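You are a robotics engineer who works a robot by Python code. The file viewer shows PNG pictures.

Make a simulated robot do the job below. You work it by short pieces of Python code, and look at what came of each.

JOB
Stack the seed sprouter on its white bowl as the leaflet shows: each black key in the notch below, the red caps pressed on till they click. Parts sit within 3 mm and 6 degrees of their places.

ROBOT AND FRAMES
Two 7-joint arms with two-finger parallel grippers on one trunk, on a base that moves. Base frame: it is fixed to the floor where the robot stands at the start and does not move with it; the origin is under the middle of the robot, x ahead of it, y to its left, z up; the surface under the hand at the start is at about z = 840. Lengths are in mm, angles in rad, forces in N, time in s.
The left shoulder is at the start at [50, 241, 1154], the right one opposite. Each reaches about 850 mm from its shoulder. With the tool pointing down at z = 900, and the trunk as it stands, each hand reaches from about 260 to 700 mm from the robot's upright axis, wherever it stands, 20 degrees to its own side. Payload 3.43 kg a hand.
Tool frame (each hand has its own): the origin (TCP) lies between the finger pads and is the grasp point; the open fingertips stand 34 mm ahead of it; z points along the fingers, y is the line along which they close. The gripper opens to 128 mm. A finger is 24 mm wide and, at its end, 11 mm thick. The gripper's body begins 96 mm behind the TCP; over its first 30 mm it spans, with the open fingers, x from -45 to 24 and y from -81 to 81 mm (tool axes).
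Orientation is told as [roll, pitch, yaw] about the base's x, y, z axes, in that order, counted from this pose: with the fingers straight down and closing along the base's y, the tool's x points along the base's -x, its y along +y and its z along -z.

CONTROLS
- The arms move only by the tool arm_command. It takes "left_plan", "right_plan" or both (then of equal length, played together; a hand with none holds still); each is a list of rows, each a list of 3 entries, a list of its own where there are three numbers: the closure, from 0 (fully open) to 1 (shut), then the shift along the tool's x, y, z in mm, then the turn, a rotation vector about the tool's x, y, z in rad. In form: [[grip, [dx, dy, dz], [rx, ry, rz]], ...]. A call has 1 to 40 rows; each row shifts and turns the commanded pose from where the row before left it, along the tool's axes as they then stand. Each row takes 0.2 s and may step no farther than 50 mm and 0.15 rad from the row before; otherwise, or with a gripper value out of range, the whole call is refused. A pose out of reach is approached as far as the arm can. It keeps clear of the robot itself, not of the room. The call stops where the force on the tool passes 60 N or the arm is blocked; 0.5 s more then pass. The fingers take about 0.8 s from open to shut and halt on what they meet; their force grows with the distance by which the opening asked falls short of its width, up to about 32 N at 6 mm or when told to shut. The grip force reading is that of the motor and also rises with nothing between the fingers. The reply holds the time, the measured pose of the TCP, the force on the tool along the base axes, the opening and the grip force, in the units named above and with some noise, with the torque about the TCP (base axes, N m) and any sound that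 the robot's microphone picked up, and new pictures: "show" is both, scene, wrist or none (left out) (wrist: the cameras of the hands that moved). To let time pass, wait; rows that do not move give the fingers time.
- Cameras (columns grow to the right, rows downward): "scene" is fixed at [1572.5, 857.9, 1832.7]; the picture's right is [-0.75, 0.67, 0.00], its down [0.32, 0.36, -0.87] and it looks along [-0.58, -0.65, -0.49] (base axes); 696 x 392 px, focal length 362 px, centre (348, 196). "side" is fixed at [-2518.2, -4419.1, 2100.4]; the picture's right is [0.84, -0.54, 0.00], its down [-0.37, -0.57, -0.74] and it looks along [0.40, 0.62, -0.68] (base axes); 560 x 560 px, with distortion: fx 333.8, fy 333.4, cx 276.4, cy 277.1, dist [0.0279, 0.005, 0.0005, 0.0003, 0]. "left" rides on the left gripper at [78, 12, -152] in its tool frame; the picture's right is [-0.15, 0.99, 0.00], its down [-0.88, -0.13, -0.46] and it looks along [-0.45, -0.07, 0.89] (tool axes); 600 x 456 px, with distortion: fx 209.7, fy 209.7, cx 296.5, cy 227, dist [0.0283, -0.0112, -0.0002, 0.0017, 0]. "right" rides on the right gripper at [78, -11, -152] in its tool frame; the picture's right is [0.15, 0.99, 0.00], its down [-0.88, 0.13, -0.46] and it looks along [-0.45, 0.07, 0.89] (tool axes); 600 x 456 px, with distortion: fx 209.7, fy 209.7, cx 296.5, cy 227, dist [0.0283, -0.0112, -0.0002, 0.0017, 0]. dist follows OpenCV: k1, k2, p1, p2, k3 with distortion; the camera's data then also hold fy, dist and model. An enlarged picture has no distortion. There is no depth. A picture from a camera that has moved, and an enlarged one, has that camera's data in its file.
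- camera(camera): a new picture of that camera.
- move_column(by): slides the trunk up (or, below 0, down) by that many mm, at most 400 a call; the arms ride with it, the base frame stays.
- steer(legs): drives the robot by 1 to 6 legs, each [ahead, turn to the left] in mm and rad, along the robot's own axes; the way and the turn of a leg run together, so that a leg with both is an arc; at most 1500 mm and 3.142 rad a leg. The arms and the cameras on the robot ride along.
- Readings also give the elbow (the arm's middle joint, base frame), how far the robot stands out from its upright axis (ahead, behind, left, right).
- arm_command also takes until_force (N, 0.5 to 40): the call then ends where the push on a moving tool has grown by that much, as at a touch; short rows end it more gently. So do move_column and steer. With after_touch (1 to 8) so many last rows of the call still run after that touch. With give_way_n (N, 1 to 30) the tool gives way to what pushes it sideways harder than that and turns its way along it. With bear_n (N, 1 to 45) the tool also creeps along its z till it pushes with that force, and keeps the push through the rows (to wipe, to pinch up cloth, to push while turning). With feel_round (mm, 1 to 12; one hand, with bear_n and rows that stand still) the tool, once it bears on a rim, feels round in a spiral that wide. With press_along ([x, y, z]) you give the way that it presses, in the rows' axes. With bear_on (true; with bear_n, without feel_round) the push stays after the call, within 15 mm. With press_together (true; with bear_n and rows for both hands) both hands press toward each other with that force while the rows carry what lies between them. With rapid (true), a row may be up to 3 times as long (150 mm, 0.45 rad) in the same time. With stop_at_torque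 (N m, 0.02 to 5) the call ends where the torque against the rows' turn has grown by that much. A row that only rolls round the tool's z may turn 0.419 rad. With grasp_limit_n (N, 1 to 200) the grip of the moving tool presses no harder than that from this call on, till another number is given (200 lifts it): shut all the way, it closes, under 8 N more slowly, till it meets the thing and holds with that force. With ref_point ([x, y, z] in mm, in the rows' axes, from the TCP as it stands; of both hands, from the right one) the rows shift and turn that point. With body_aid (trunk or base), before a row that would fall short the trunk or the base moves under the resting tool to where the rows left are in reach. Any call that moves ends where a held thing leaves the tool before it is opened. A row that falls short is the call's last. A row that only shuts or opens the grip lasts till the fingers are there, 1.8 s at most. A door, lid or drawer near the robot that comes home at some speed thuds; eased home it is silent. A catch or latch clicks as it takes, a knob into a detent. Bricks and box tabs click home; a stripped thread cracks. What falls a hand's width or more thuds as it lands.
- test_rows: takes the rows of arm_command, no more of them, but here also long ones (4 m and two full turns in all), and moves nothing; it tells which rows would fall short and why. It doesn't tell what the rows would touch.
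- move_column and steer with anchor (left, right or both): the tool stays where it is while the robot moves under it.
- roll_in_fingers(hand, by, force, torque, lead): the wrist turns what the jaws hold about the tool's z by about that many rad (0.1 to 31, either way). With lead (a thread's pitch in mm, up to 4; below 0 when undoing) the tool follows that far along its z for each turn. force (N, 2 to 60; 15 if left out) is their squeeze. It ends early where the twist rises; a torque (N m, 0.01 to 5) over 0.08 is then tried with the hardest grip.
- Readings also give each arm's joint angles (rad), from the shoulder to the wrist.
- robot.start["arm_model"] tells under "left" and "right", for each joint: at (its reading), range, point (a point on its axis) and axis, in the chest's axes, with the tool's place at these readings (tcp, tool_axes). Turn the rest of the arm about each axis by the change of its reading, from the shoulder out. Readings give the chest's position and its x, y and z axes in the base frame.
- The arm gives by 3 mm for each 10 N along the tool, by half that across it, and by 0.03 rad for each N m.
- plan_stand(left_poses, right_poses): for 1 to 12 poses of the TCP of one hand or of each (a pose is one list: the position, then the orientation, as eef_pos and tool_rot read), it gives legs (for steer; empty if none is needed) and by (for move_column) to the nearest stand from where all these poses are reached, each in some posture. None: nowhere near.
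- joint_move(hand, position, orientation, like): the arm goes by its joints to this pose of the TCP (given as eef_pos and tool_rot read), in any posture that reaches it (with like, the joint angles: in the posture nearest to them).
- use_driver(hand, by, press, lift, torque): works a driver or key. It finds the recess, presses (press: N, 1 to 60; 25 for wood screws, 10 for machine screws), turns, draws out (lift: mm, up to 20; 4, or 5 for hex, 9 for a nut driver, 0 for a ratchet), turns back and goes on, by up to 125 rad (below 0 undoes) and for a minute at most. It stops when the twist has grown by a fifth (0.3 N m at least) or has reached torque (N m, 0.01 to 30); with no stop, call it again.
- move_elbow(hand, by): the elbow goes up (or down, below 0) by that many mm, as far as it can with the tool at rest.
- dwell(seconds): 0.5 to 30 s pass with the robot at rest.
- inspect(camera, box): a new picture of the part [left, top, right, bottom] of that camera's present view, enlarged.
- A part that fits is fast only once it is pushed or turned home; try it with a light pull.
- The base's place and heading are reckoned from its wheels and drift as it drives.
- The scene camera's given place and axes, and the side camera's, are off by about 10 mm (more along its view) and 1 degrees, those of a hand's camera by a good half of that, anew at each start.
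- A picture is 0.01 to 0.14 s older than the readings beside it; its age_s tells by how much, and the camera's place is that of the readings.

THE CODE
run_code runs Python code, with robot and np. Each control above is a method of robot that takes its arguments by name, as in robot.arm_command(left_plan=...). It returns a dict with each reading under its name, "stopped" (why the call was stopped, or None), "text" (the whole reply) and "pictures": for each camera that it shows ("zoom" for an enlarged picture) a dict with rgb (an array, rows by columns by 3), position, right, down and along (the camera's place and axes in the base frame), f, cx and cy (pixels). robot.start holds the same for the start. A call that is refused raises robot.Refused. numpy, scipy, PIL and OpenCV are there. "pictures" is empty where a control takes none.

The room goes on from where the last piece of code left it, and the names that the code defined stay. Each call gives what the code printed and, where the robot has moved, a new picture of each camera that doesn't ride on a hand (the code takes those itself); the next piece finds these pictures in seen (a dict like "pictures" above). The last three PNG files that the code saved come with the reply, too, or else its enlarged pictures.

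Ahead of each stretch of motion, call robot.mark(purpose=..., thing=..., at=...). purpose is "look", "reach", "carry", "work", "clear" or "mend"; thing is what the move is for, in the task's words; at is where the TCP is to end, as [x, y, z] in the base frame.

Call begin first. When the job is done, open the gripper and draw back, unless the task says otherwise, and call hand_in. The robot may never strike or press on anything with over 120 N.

Request:
begin()

```text
The code runs in /workdir/runs/start0.
t: 0.0
left_eef_pos: [433.7, 79.0, 1138.5]
left_tool_rot: [-0.001, -0.001, 0.001]
left_wrist_force: [0.0, 0.4, 0.0]
left_wrist_torque: [-0.01, 0.0, -0.02]
left_width: 128.0
left_grip_force: 0.0
left_joint angles: [2.077, 0.387, -1.545, 1.51, -1.107, 1.805, -1.958]
left_elbow: [308.4, 338.4, 1295.8]
right_eef_pos: [297.6, -222.9, 1122.0]
right_tool_rot: [0.001, 0.001, -0.001]
right_wrist_force: [0.0, -0.5, -0.1]
right_wrist_torque: [-0.04, 0.01, -0.02]
right_width: 127.8
right_grip_force: 0.1
right_joint angles: [-0.173, 2.349, 0.728, 2.162, -0.696, 1.466, -2.232]
right_elbow: [103.9, -451.3, 1371.5]
trunk travel left (down, up): [-325.0, 76.0]
robot x, y, heading: [0.8, -1.4, 0.0]
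stands out: [479.0, 280.0, 400.0, 524.0]
chest position: [0.4, 0.1, 1153.8]
chest axes: [[1.0, 0.0, 0.0], [0.0, 1.0, 0.0], [0.0, 0.0, 1.0]]
at 0 s; pictures: scene, side
```

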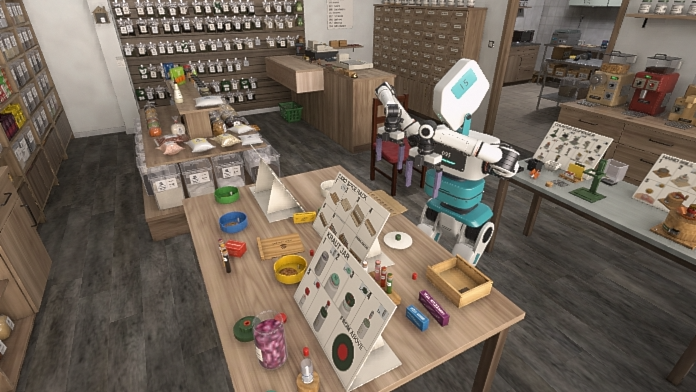

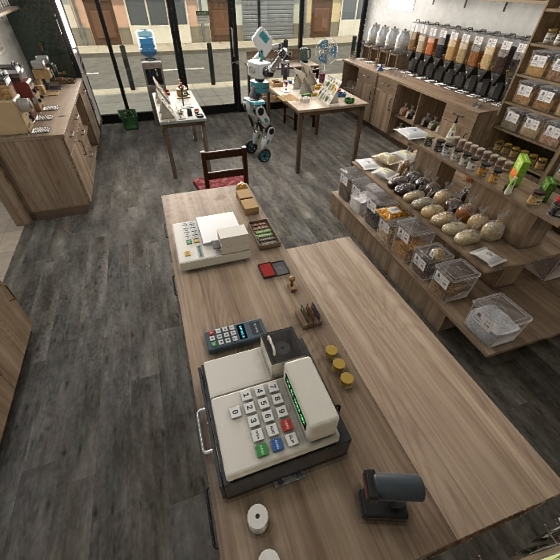

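```python
from PIL import Image
import numpy as np
def save(p,name,scale=1):
    im=Image.fromarray(np.asarray(p['rgb']).astype(np.uint8))
    if scale!=1: im=im.resize((int(im.width*scale),int(im.height*scale)),Image.LANCZOS)
    im.save(name)
L=robot.camera(camera='left'); R=robot.camera(camera='right')
print(L['text']); print(L['pictures'].keys())
pl=L['pictures']['left']; pr=R['pictures']['right']
print({k:v for k,v in pl.items() if k!='rgb'})
save(pl,'l.png',2); save(pr,'r.png',2)
z=robot.inspect(camera='scene',box=[290,150,520,340])
save(z['pictures']['zoom'],'z.png')
print(robot.start.keys()); print(robot.start['arm_model'])
```

```text
taken
dict_keys(['left'])
{'position': array([ 357.5,   90.9, 1291.9]), 'right': array([ 0.1449,  0.9894, -0.001 ]), 'down': array([ 0.88  , -0.1284,  0.4573]), 'along': array([ 0.4524, -0.0671, -0.8893]), 'f': 209.7, 'cx': 296.5, 'cy': 227.0, 'fy': 209.7, 'dist': array([ 0.0283, -0.0112, -0.0002,  0.0017,  0.    ]), 'model': 'radial', 'age_s': 0.097}
dict_keys(['stopped', 'text', 't', 'left_eef_pos', 'left_tool_rot', 'left_wrist_force', 'left_wrist_torque', 'left_width', 'left_grip_force', 'left_joint angles', 'left_elbow', 'right_eef_pos', 'right_tool_rot', 'right_wrist_force', 'right_wrist_torque', 'right_width', 'right_grip_force', 'right_joint angles', 'right_elbow', 'trunk travel left (down, up)', 'robot x, y, heading', 'stands out', 'chest position', 'chest axes', 'pictures', 'arm_model'])
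{'left': {'at': [2.07677, 0.38799, -1.54549, 1.50901, -1.10741, 1.80467, -1.95756], 'range': [[-1.15192, 2.96706], [-0.40143, 2.56563], [-2.56563, 2.56563], [0.03491, 2.51327], [-2.86234, 2.86234], [-2.00713, 2.00713], [-3.00197, 3.00197]], 'point': [[50.0, 176.8, 0.0], [50.0, 241.2, 0.0], [125.3, 276.3, 41.7], [307.4, 339.9, 143.2], [358.5, 262.2, 174.2], [433.5, 78.5, 221.7], [433.6, 78.5, 166.7]], 'axis': [[0.0, -1.0, 0.0], [-0.4846, 0.0, 0.8747], [-0.8098, -0.3782, -0.4486], [0.4928, -0.0234, -0.8698], [-0.3679, 0.9003, -0.2327], [0.9257, 0.3783, 0.0004], [-0.0007, 0.0007, 1.0]], 'slides': [False, False, False, False, False, False, False], 'tcp': [433.7, 78.3, -14.3], 'tool_axes': [[-1.0, -0.0012, -0.0007], [-0.0012, 1.0, -0.0007], [0.0007, -0.0007, -1.0]]}, 'right': {'at': [-0.17244, 2.34886, 0.72763, 2.16246, -0.69674, 1.46573, -2.23193], 'range': [[-1.15192, 2.96706], [-0.40143, 2.56563], [-2.56563, 2.56563], [0.03491, 2.51327], [-2.86234, 2.86234], [-2.00713, 2.00713], [-3.00197, 3.00197]], 'point': [[50.0, -176.7, 0.0], [50.0, -241.1, 0.0], [61.2, -307.4, 64.3], [103.7, -452.6, 221.1], [173.4, -383.9, 226.4], [298.0, -223.8, 205.0], [298.1, -223.8, 150.0]], 'axis': [[0.0, -1.0, 0.0], [-0.9852, 0.0, 0.1715], [0.1204, -0.7123, 0.6915], [-0.5641, 0.5241, 0.638], [0.6109, 0.7848, -0.1046], [-0.7891, 0.6143, -0.0001], [0.0003, 0.0001, -1.0]], 'slides': [False, False, False, False, False, False, False], 'tcp': [298.1, -223.8, -31.0], 'tool_axes': [[-1.0, 0.0003, -0.0003], [0.0003, 1.0, 0.0001], [0.0003, 0.0001, -1.0]]}}
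at 0 s; pictures: l.png, r.png, z.png
```

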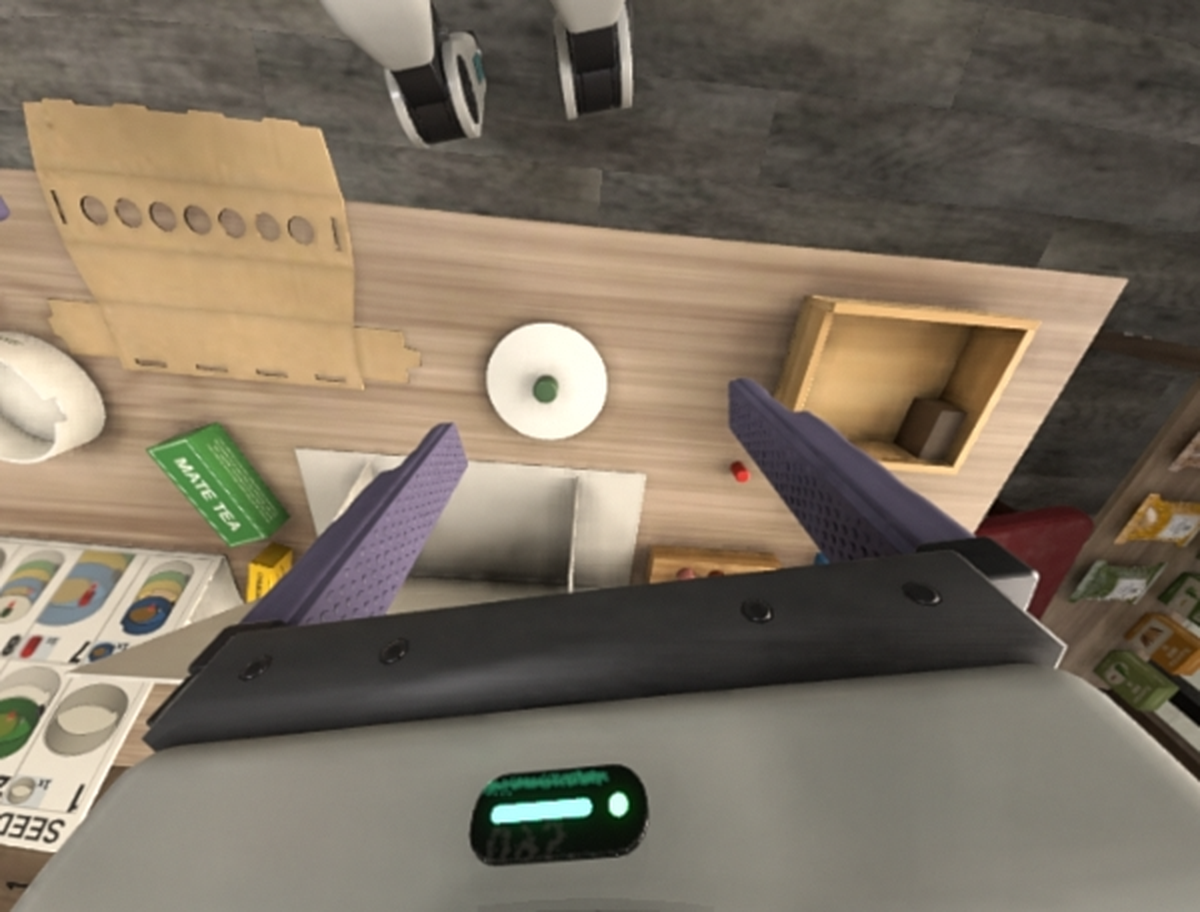

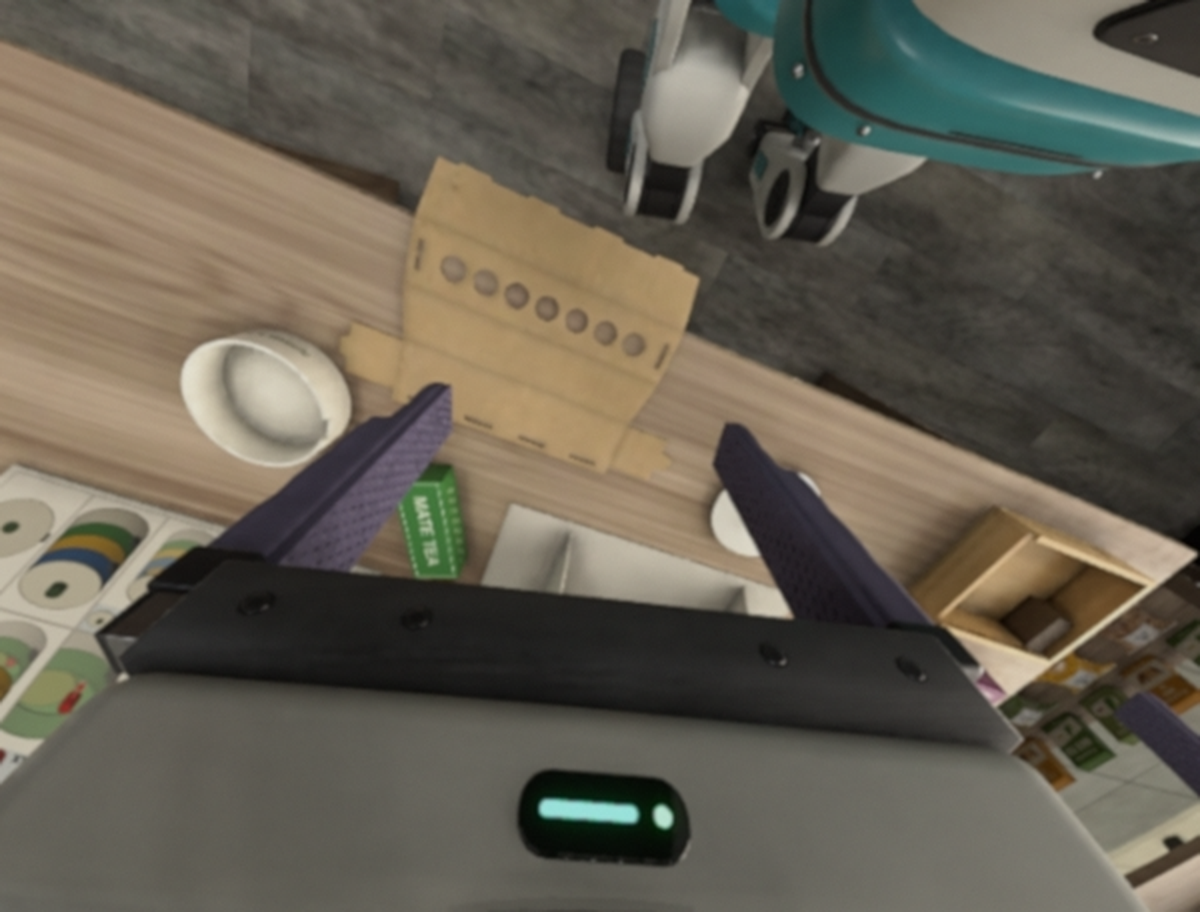

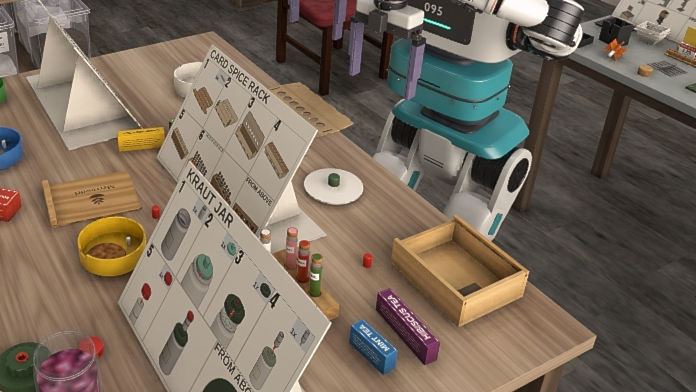

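```python
def zoom(cam,box,name,rot=False,scale=1):
    z=robot.inspect(camera=cam,box=box)['pictures']['zoom']
    im=Image.fromarray(np.asarray(z['rgb']).astype(np.uint8))
    if rot: im=im.rotate(180)
    if scale!=1: im=im.resize((int(im.width*scale),int(im.height*scale)),Image.LANCZOS)
    im.save(name); return z
z1=zoom('scene',[180,130,350,290],'a.png',scale=1.6)
z2=zoom('left',[0,250,150,440],'b.png',rot=True,scale=2)
z3=zoom('right',[0,220,130,400],'c.png',rot=True,scale=2)
print({k:v for k,v in z1.items() if k!='rgb'}, z1['rgb'].shape)
```

```text
{'position': array([1572.5,  857.9, 1832.7]), 'right': array([-0.7464,  0.6655,  0.    ]), 'down': array([ 0.3238,  0.3631, -0.8737]), 'along': array([-0.5815, -0.6521, -0.4865]), 'f': 886.9, 'cx': 551.4, 'cy': 161.7, 'age_s': 0.104} (392, 696, 3)
at 0 s; pictures: a.png, b.png, c.png
```

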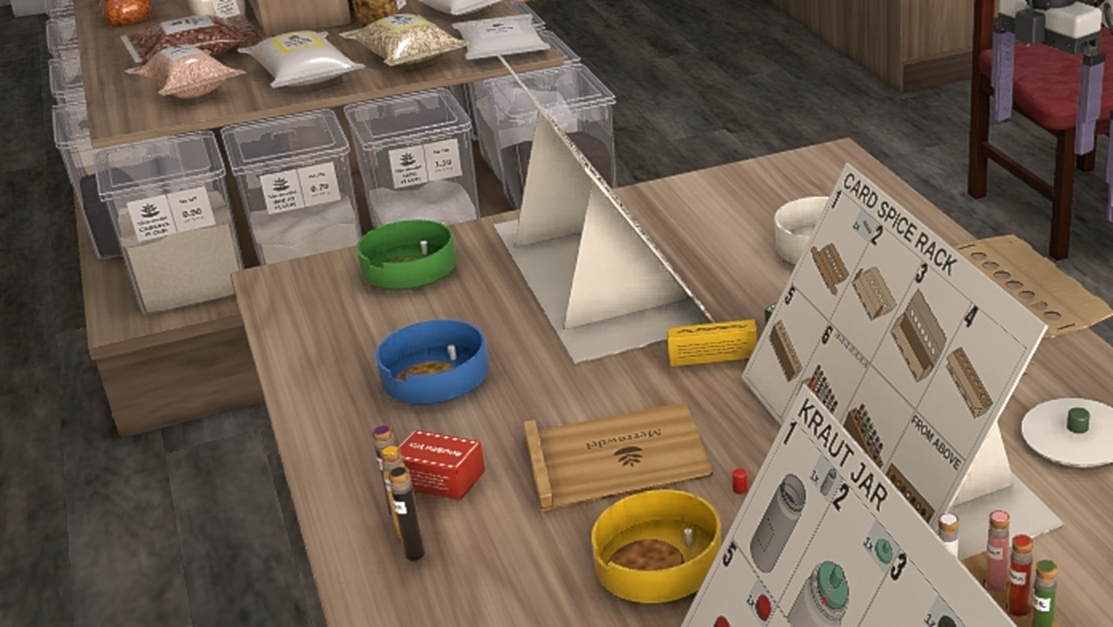

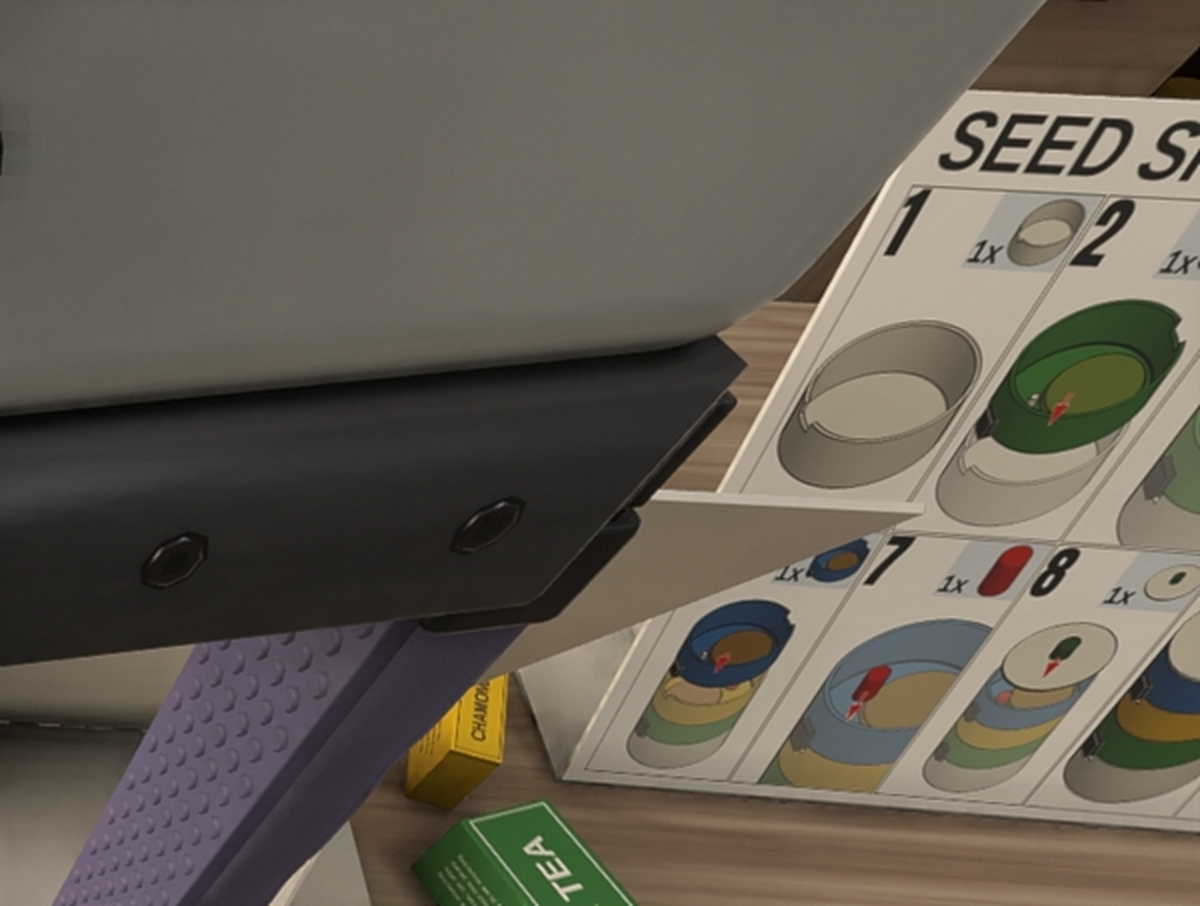

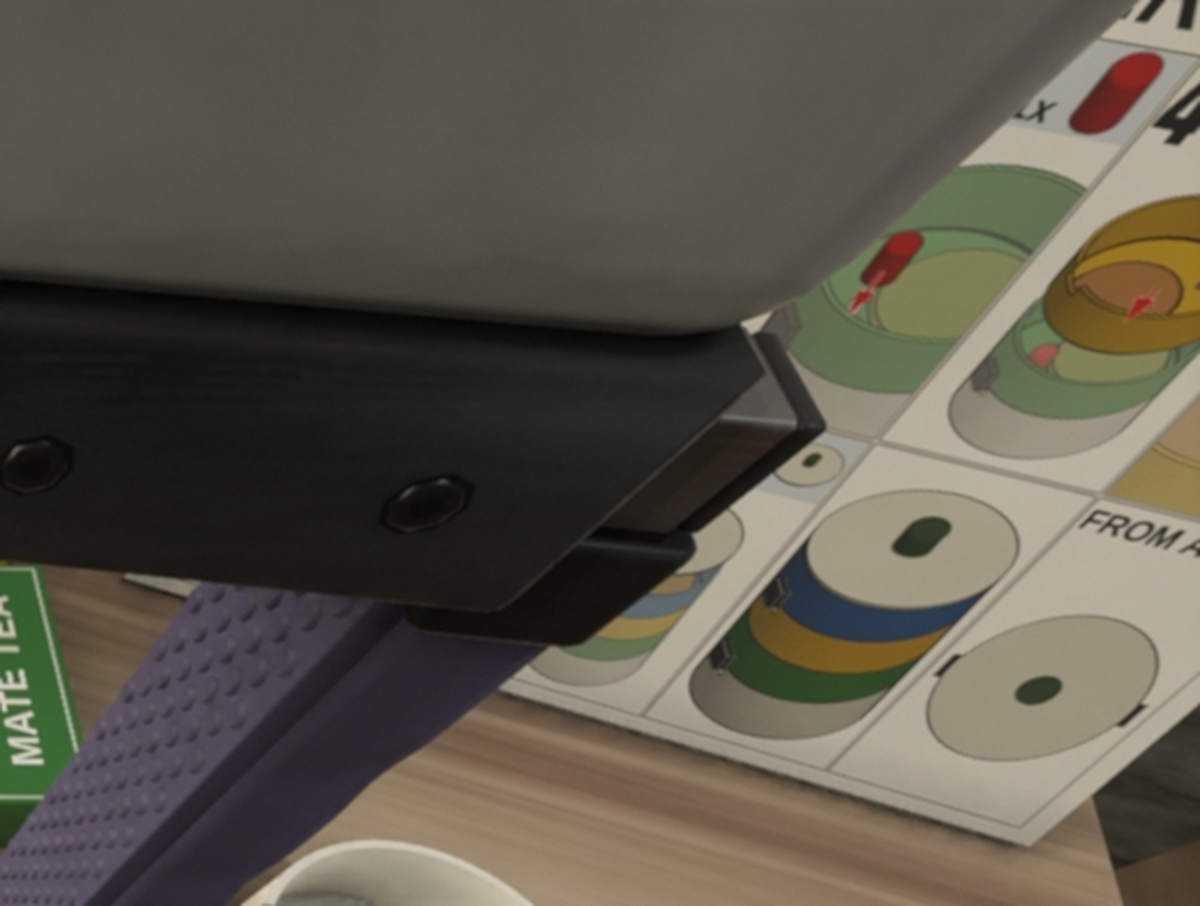

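```python
import cv2
def ray(p,u,v):
    f=p['f']; fy=p.get('fy',f)
    if 'dist' in p and p['dist'] is not None and np.any(np.asarray(p['dist'])!=0):
        K=np.array([[f,0,p['cx']],[0,fy,p['cy']],[0,0,1.]])
        x,y=cv2.undistortPoints(np.array([[[u,v]]],float),K,np.asarray(p['dist'],float))[0,0]
    else: x,y=(u-p['cx'])/f,(v-p['cy'])/fy
    d=np.asarray(p['along'])+x*np.asarray(p['right'])+y*np.asarray(p['down'])
    return np.asarray(p['position'],float),d/np.linalg.norm(d)
def onz(p,u,v,z=840):
    o,d=ray(p,u,v); return o+d*(z-o[2])/d[2]
def proj(p,P):
    P=np.atleast_2d(np.asarray(P,float))-np.asarray(p['position'])
    x=P@np.asarray(p['right']);y=P@np.asarray(p['down']);z=P@np.asarray(p['along'])
    x=x/z;y=y/z
    if 'dist' in p and p['dist'] is not None:
        k1,k2,p1,p2,k3=p['dist'];r2=x*x+y*y;k=1+k1*r2+k2*r2**2+k3*r2**3
        x,y=x*k+2*p1*x*y+p2*(r2+2*x*x),y*k+p1*(r2+2*y*y)+2*p2*x*y
    return np.c_[p['cx']+p['f']*x,p['cy']+p.get('fy',p['f'])*y]
S=robot.camera(camera='scene')['pictures']['scene']
for n,(u,v,z) in dict(green=(227,192,880),blue=(233,219,880),yellow=(290,264,880),lid=(398,241,845),cap1=(415,277,850),cap2=(311,253,850),bowl=(330,185,880),c1=(184,199,840),c2=(339,166,840),c3=(524,316,840)).items():
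    print(n,onz(S,u,v,z).round())
for n,(u,v,z) in dict(lid=(273,190,845),cap=(370,236,850),corner=(563,140,840)).items(): print('L',n,onz(pl,u,v,z).round())
for n,(u,v,z) in dict(bowl=(127,200,880),corner=(597,276,840)).items(): print('R',n,onz(pr,u,v,z).round())
zoom('scene',[200,270,420,392],'a.png',scale=1.6)
zoom('side',[250,40,380,170],'b.png',scale=2)
zoom('scene',[270,170,430,300],'c.png',scale=1.6)
```

```text
green [ 902. -897.  880.]
blue [1003. -619.  880.]
yellow [ 985. -153.  880.]
lid [503.   3. 845.]
cap1 [640. 213. 850.]
cap2 [ 857. -186.  850.]
bowl [ 425. -584.  880.]
c1 [ 1089. -1053.   840.]
c2 [ 159. -817.  840.]
c3 [502. 592. 840.]
L lid [487.  19. 845.]
L cap [632. 229. 850.]
L corner [473. 601. 840.]
R bowl [ 410. -544.  880.]
R corner [466. 591. 840.]
at 0 s; pictures: a.png, b.png, c.png
```

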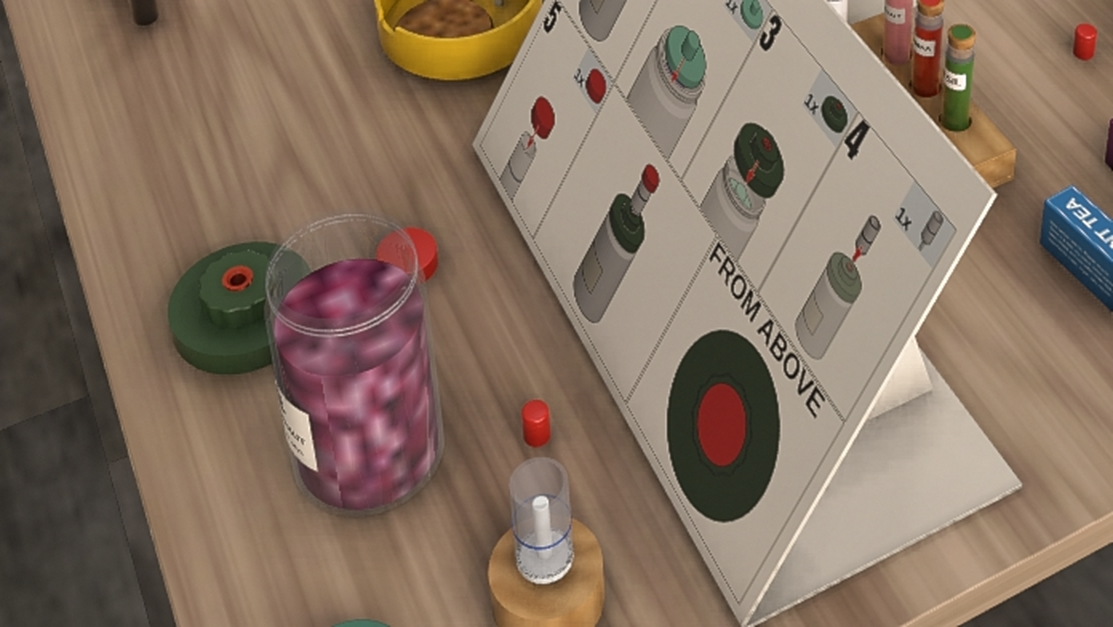

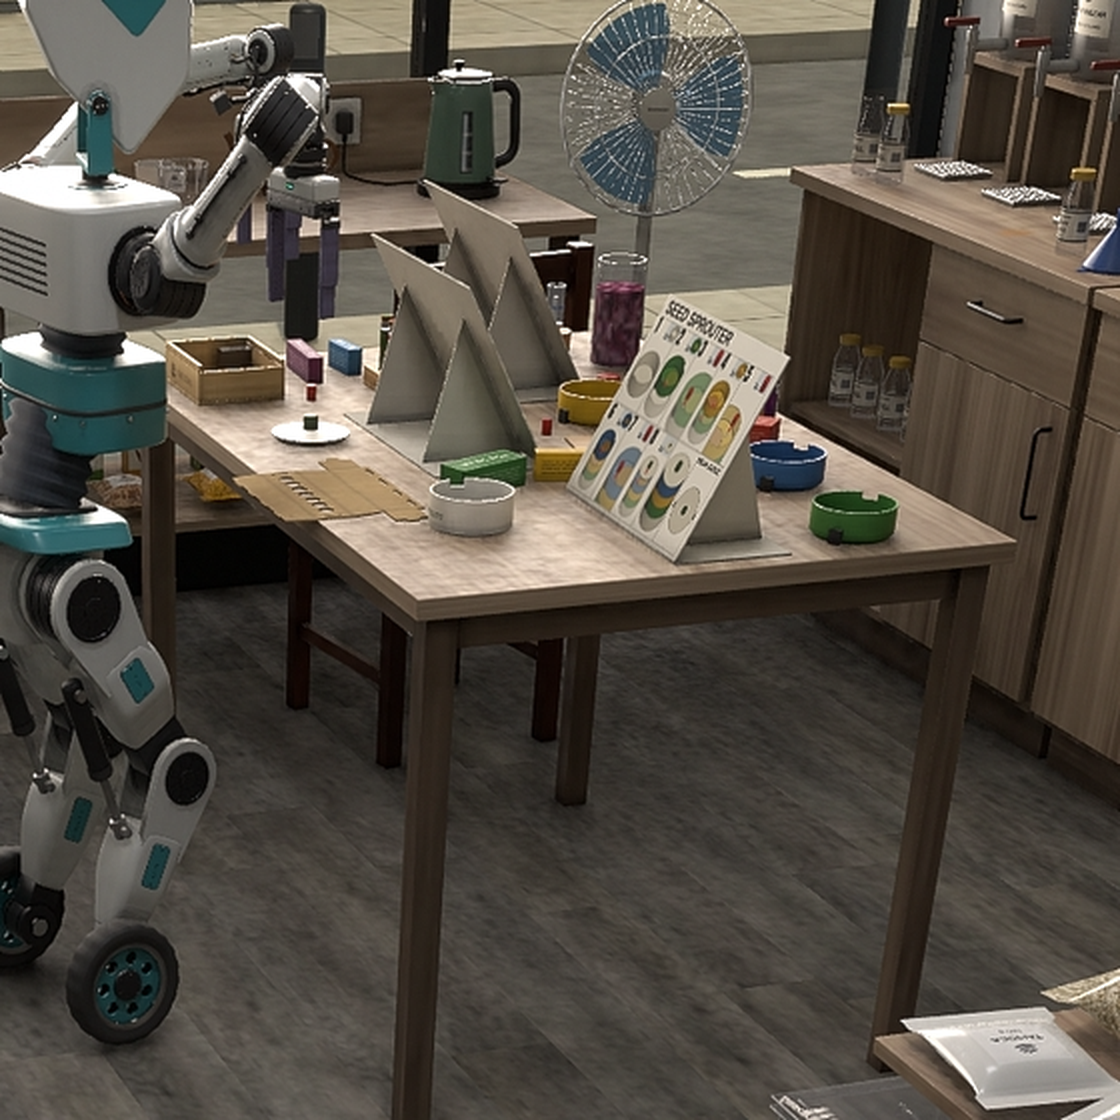

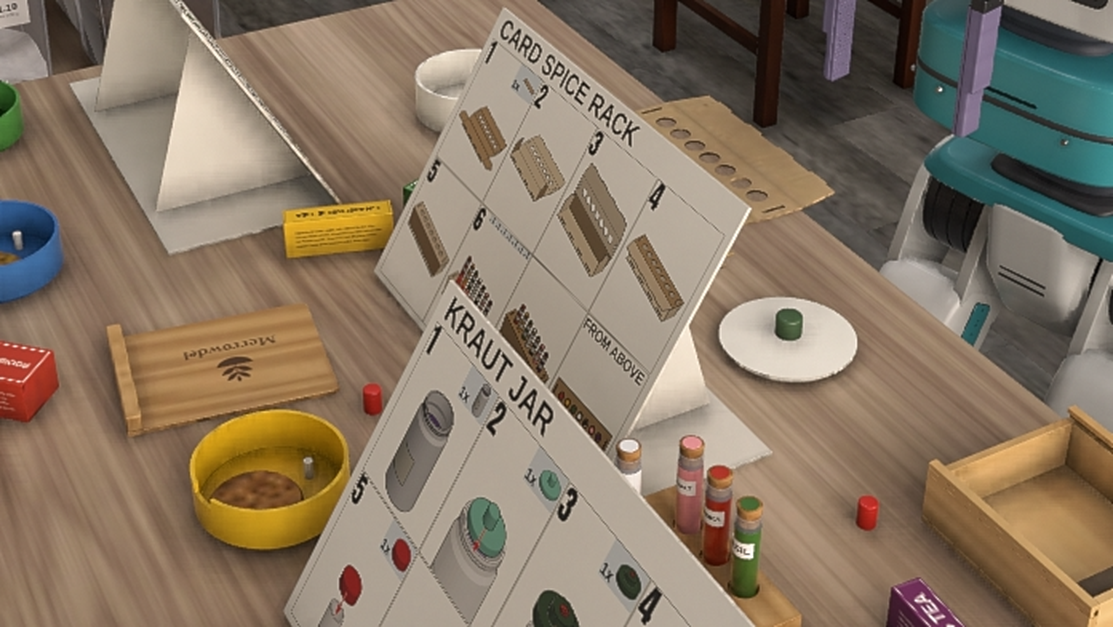

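```python
za=zoom('scene',[205,178,255,238],'a.png',scale=1.6)
zb=zoom('scene',[262,240,322,290],'b.png',scale=1.6)
zc=zoom('side',[295,70,365,115],'c.png',scale=2)
print(za['f'],zb['f'],zc['f'])
print(onz(S,200+537/1113*220,270+ (424-313.5)/1113*220+61,850))
```

```text
2365.1 2838.1 2694.0
[1169.31781646  208.41150214  850.        ]
at 0 s; pictures: a.png, b.png, c.png
```

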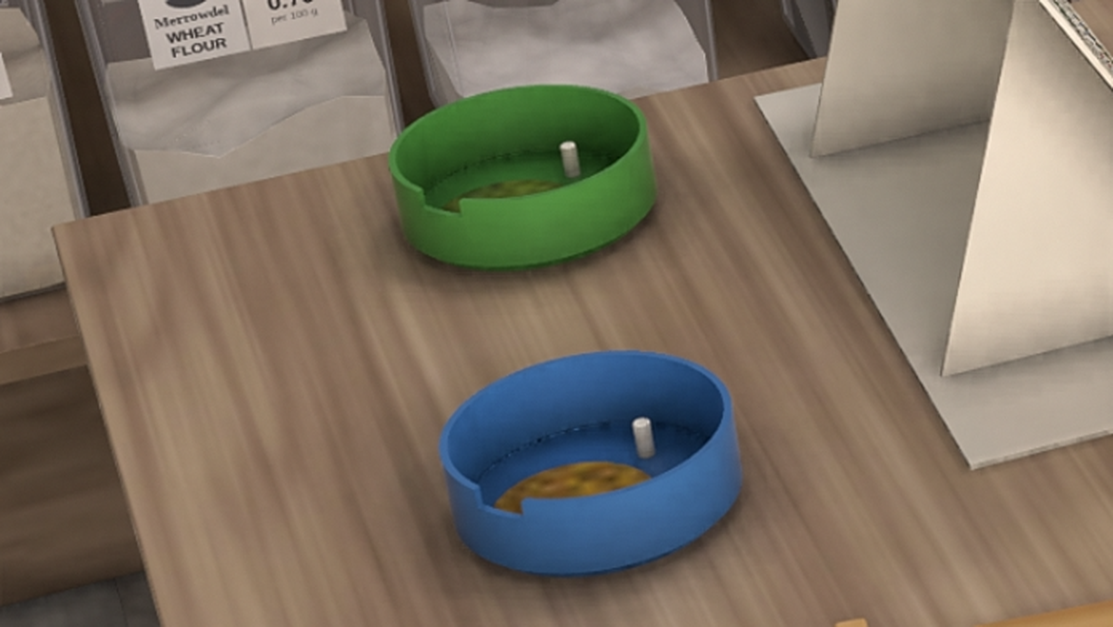

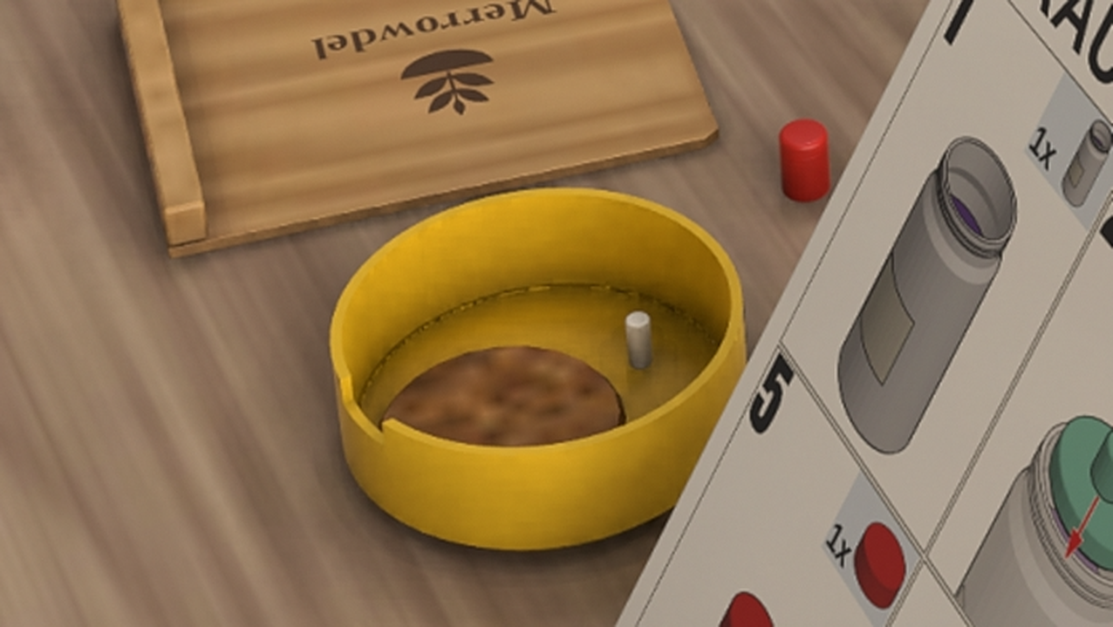

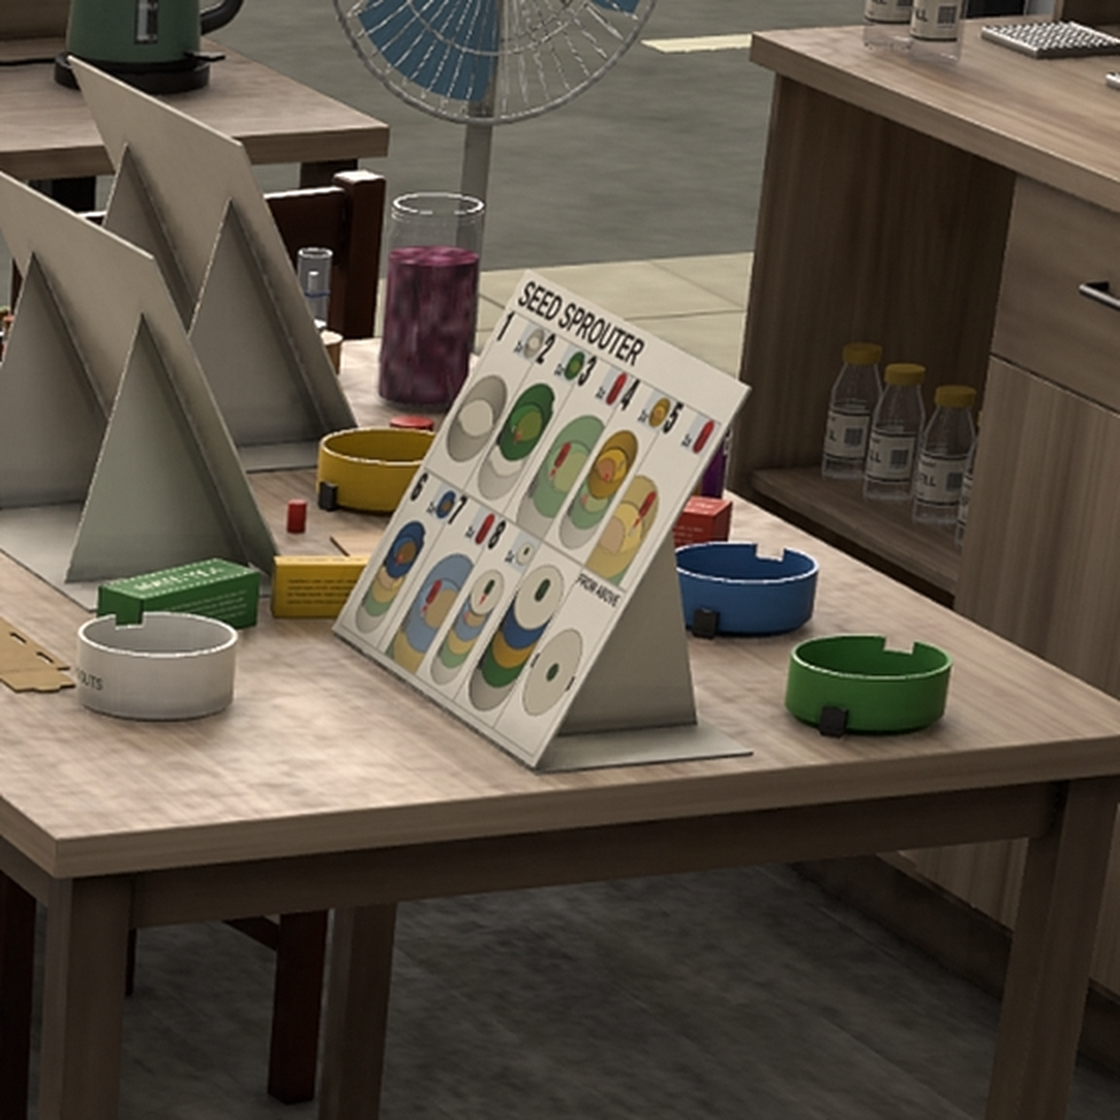

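```python
SD=robot.camera(camera='side')['pictures']['side']
def topdown(p,z,xr,yr,res,grid=500):
    xs=np.arange(xr[1],xr[0],-res); ys=np.arange(yr[1],yr[0],-res)
    Y,X=np.meshgrid(ys,xs)
    P=np.c_[X.ravel(),Y.ravel(),np.full(X.size,z)]
    uv=proj(p,P); dep=(P-p['position'])@p['along']; uv[dep<1]=-100
    im=cv2.remap(np.asarray(p['rgb']).astype(np.uint8),uv[:,0].reshape(X.shape).astype(np.float32),uv[:,1].reshape(X.shape).astype(np.float32),cv2.INTER_CUBIC)
    im=np.ascontiguousarray(im)
    if grid:
      for gx in np.arange(np.ceil(xr[0]/grid)*grid,xr[1],grid):
        r=int((xr[1]-gx)/res); cv2.line(im,(0,r),(im.shape[1],r),(255,255,0),1); cv2.putText(im,'x%d'%gx,(2,r-2),0,0.45,(0,255,255),1)
      for gy in np.arange(np.ceil(yr[0]/grid)*grid,yr[1],grid):
        c=int((yr[1]-gy)/res); cv2.line(im,(c,0),(c,im.shape[0]),(255,255,0),1); cv2.putText(im,'y%d'%gy,(c+2,12),0,0.45,(0,255,255),1)
    return im
Image.fromarray(topdown(S,0,(-1500,3000),(-3200,1300),4.5)).save('a.png')
zs=robot.inspect(camera='side',box=[170,50,480,290])['pictures']['zoom']
Image.fromarray(topdown(zs,0,(-1500,3000),(-3200,1300),4.5)).save('b.png')
save(zs,'c.png',2)
```

```text
at 0 s; pictures: a.png, b.png, c.png
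```

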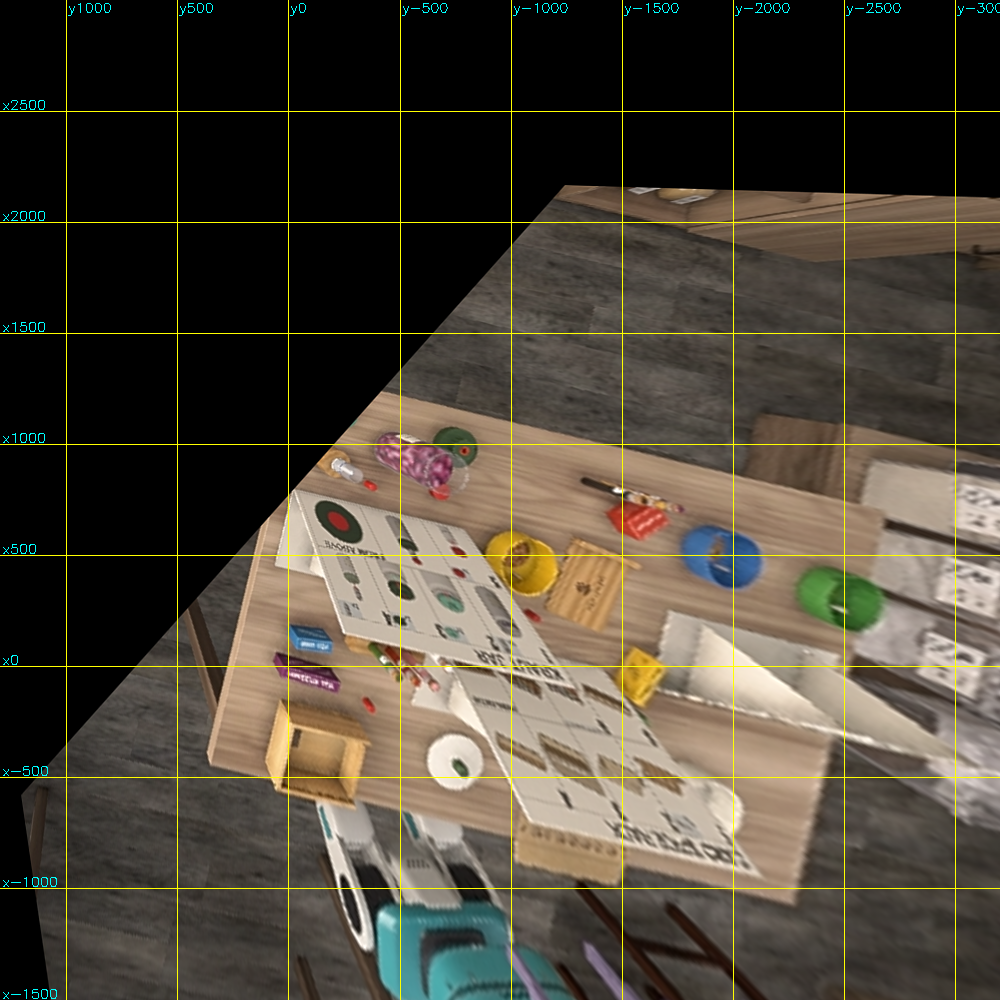

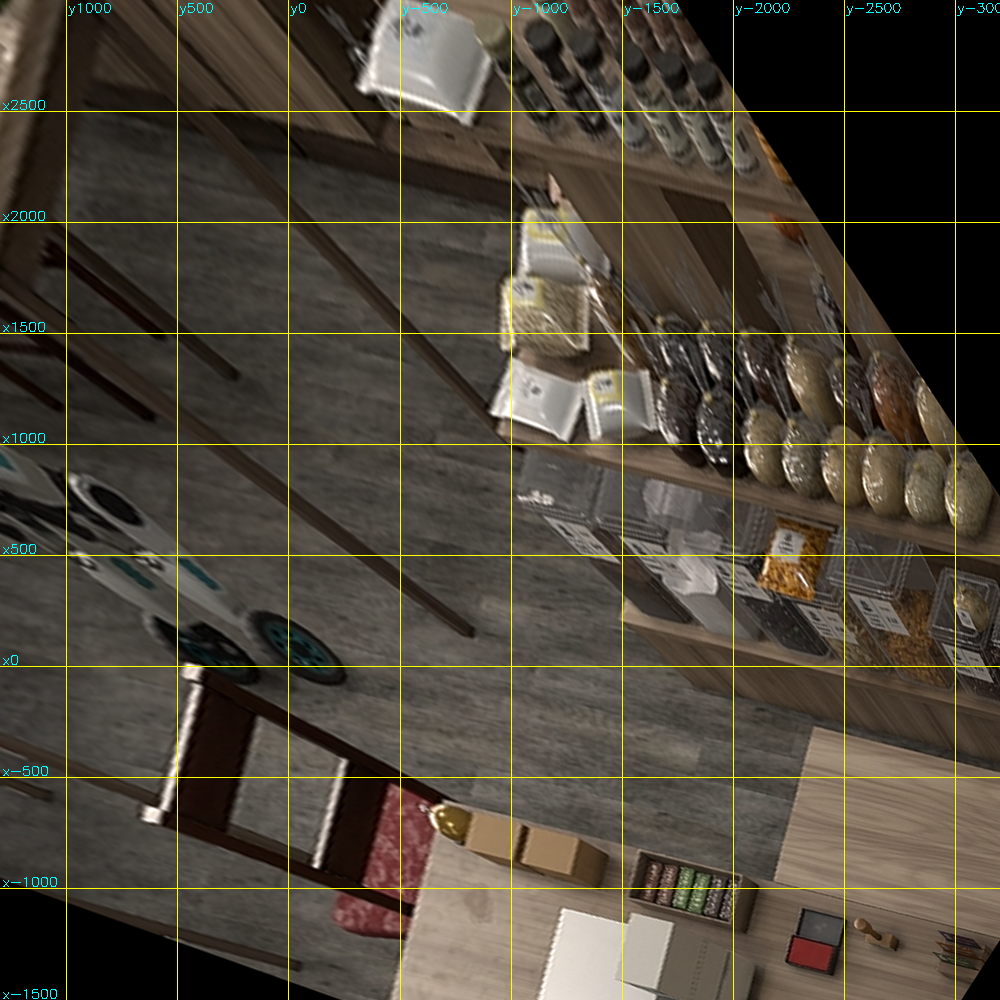

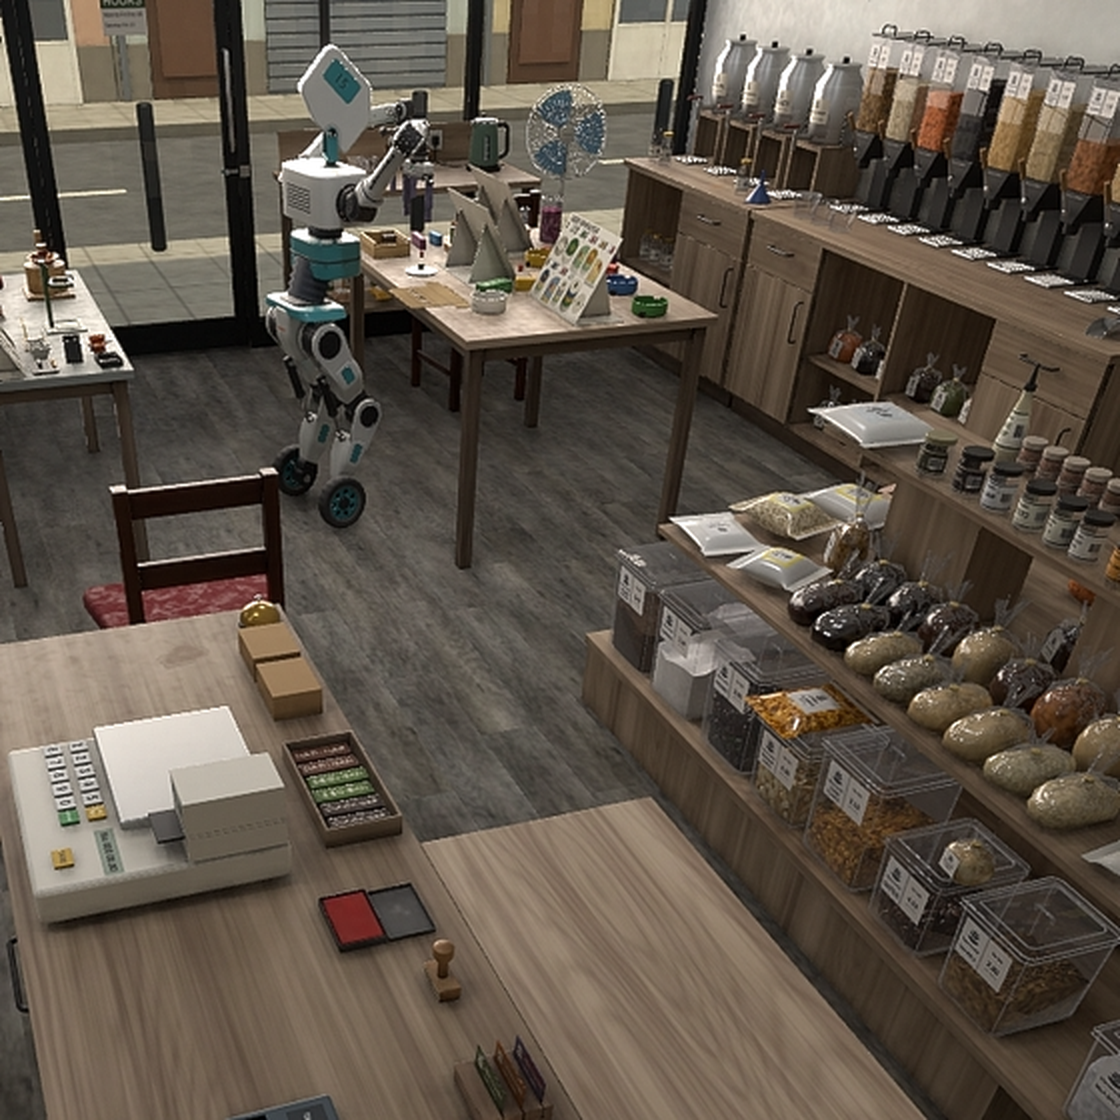

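```python
from scipy.spatial.transform import Rotation as Rot
from scipy.optimize import least_squares
R0=np.diag([-1.,1,-1])
def Rtool(rpy): return Rot.from_euler('xyz',rpy).as_matrix()@R0
def rpy_of(R): return Rot.from_matrix(R@R0.T).as_euler('xyz')
st=robot.start
def pose(st,h): return np.array(st[h+'_eef_pos'],float),Rtool(st[h+'_tool_rot'])
for h,p in (('left',pl),('right',pr)):
    t,Rm=pose(st,h)
    print(h,Rm.T@(p['position']-t),Rm.T@p['right'],Rm.T@p['down'],Rm.T@p['along'])
def overlay(z,polys,name,scale=2,rot=False,cols=None):
    im=cv2.resize(np.asarray(z['rgb']).astype(np.uint8),None,fx=scale,fy=scale,interpolation=cv2.INTER_CUBIC)
    for i,P in enumerate(polys):
        uv=(proj(z,P)+0.5)*scale-0.5
        c=(cols[i] if cols else (255,0,255))
        if len(uv)==1: cv2.drawMarker(im,tuple(int(round(a)) for a in uv[0]),c,cv2.MARKER_CROSS,12,1)
        else: cv2.polylines(im,[np.round(uv*16).astype(np.int32)],False,c,1,cv2.LINE_AA,4)
    if rot: im=im[::-1,::-1]
    if name: Image.fromarray(np.ascontiguousarray(im)).save(name)
    return im
def fingers(t,Rm,w):
    out=[]
    for s in (-1,1):
        y=s*w/2
        out.append(np.array([[12,y,-30],[12,y,34],[-12,y,34],[-12,y,-30]])@Rm.T+t)
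        out.append(np.array([[12,y,34],[12,y+s*11,34],[12,y+s*11,10]])@Rm.T+t)
    return out
zf={}
for h,n in (('left','a.png'),('right','b.png')):
    z=robot.inspect(camera=h,box=[195,165,405,290])['pictures']['zoom']; zf[h]=z
    t,Rm=pose(st,h); overlay(z,fingers(t,Rm,st[h+'_width']),n,scale=2.5)
    print(z['f'],z['cx'],z['cy'])
```

```text
left [  76.03462383   11.82271196 -153.4880108 ] [-1.45888254e-01  9.89255257e-01  1.56633790e-04] [-0.88032802 -0.12973629 -0.45629039] [-0.45144315 -0.06666258  0.889819  ]
right [  78.53972158  -12.72586564 -152.53433868] [1.48889751e-01 9.88851862e-01 2.37741167e-04] [-0.87961162  0.13253725 -0.45704753] [-0.45192115  0.06786158  0.88951683]
603.0 290.8 225.0
603.0 290.8 225.0
at 0 s; pictures: a.png, b.png
```

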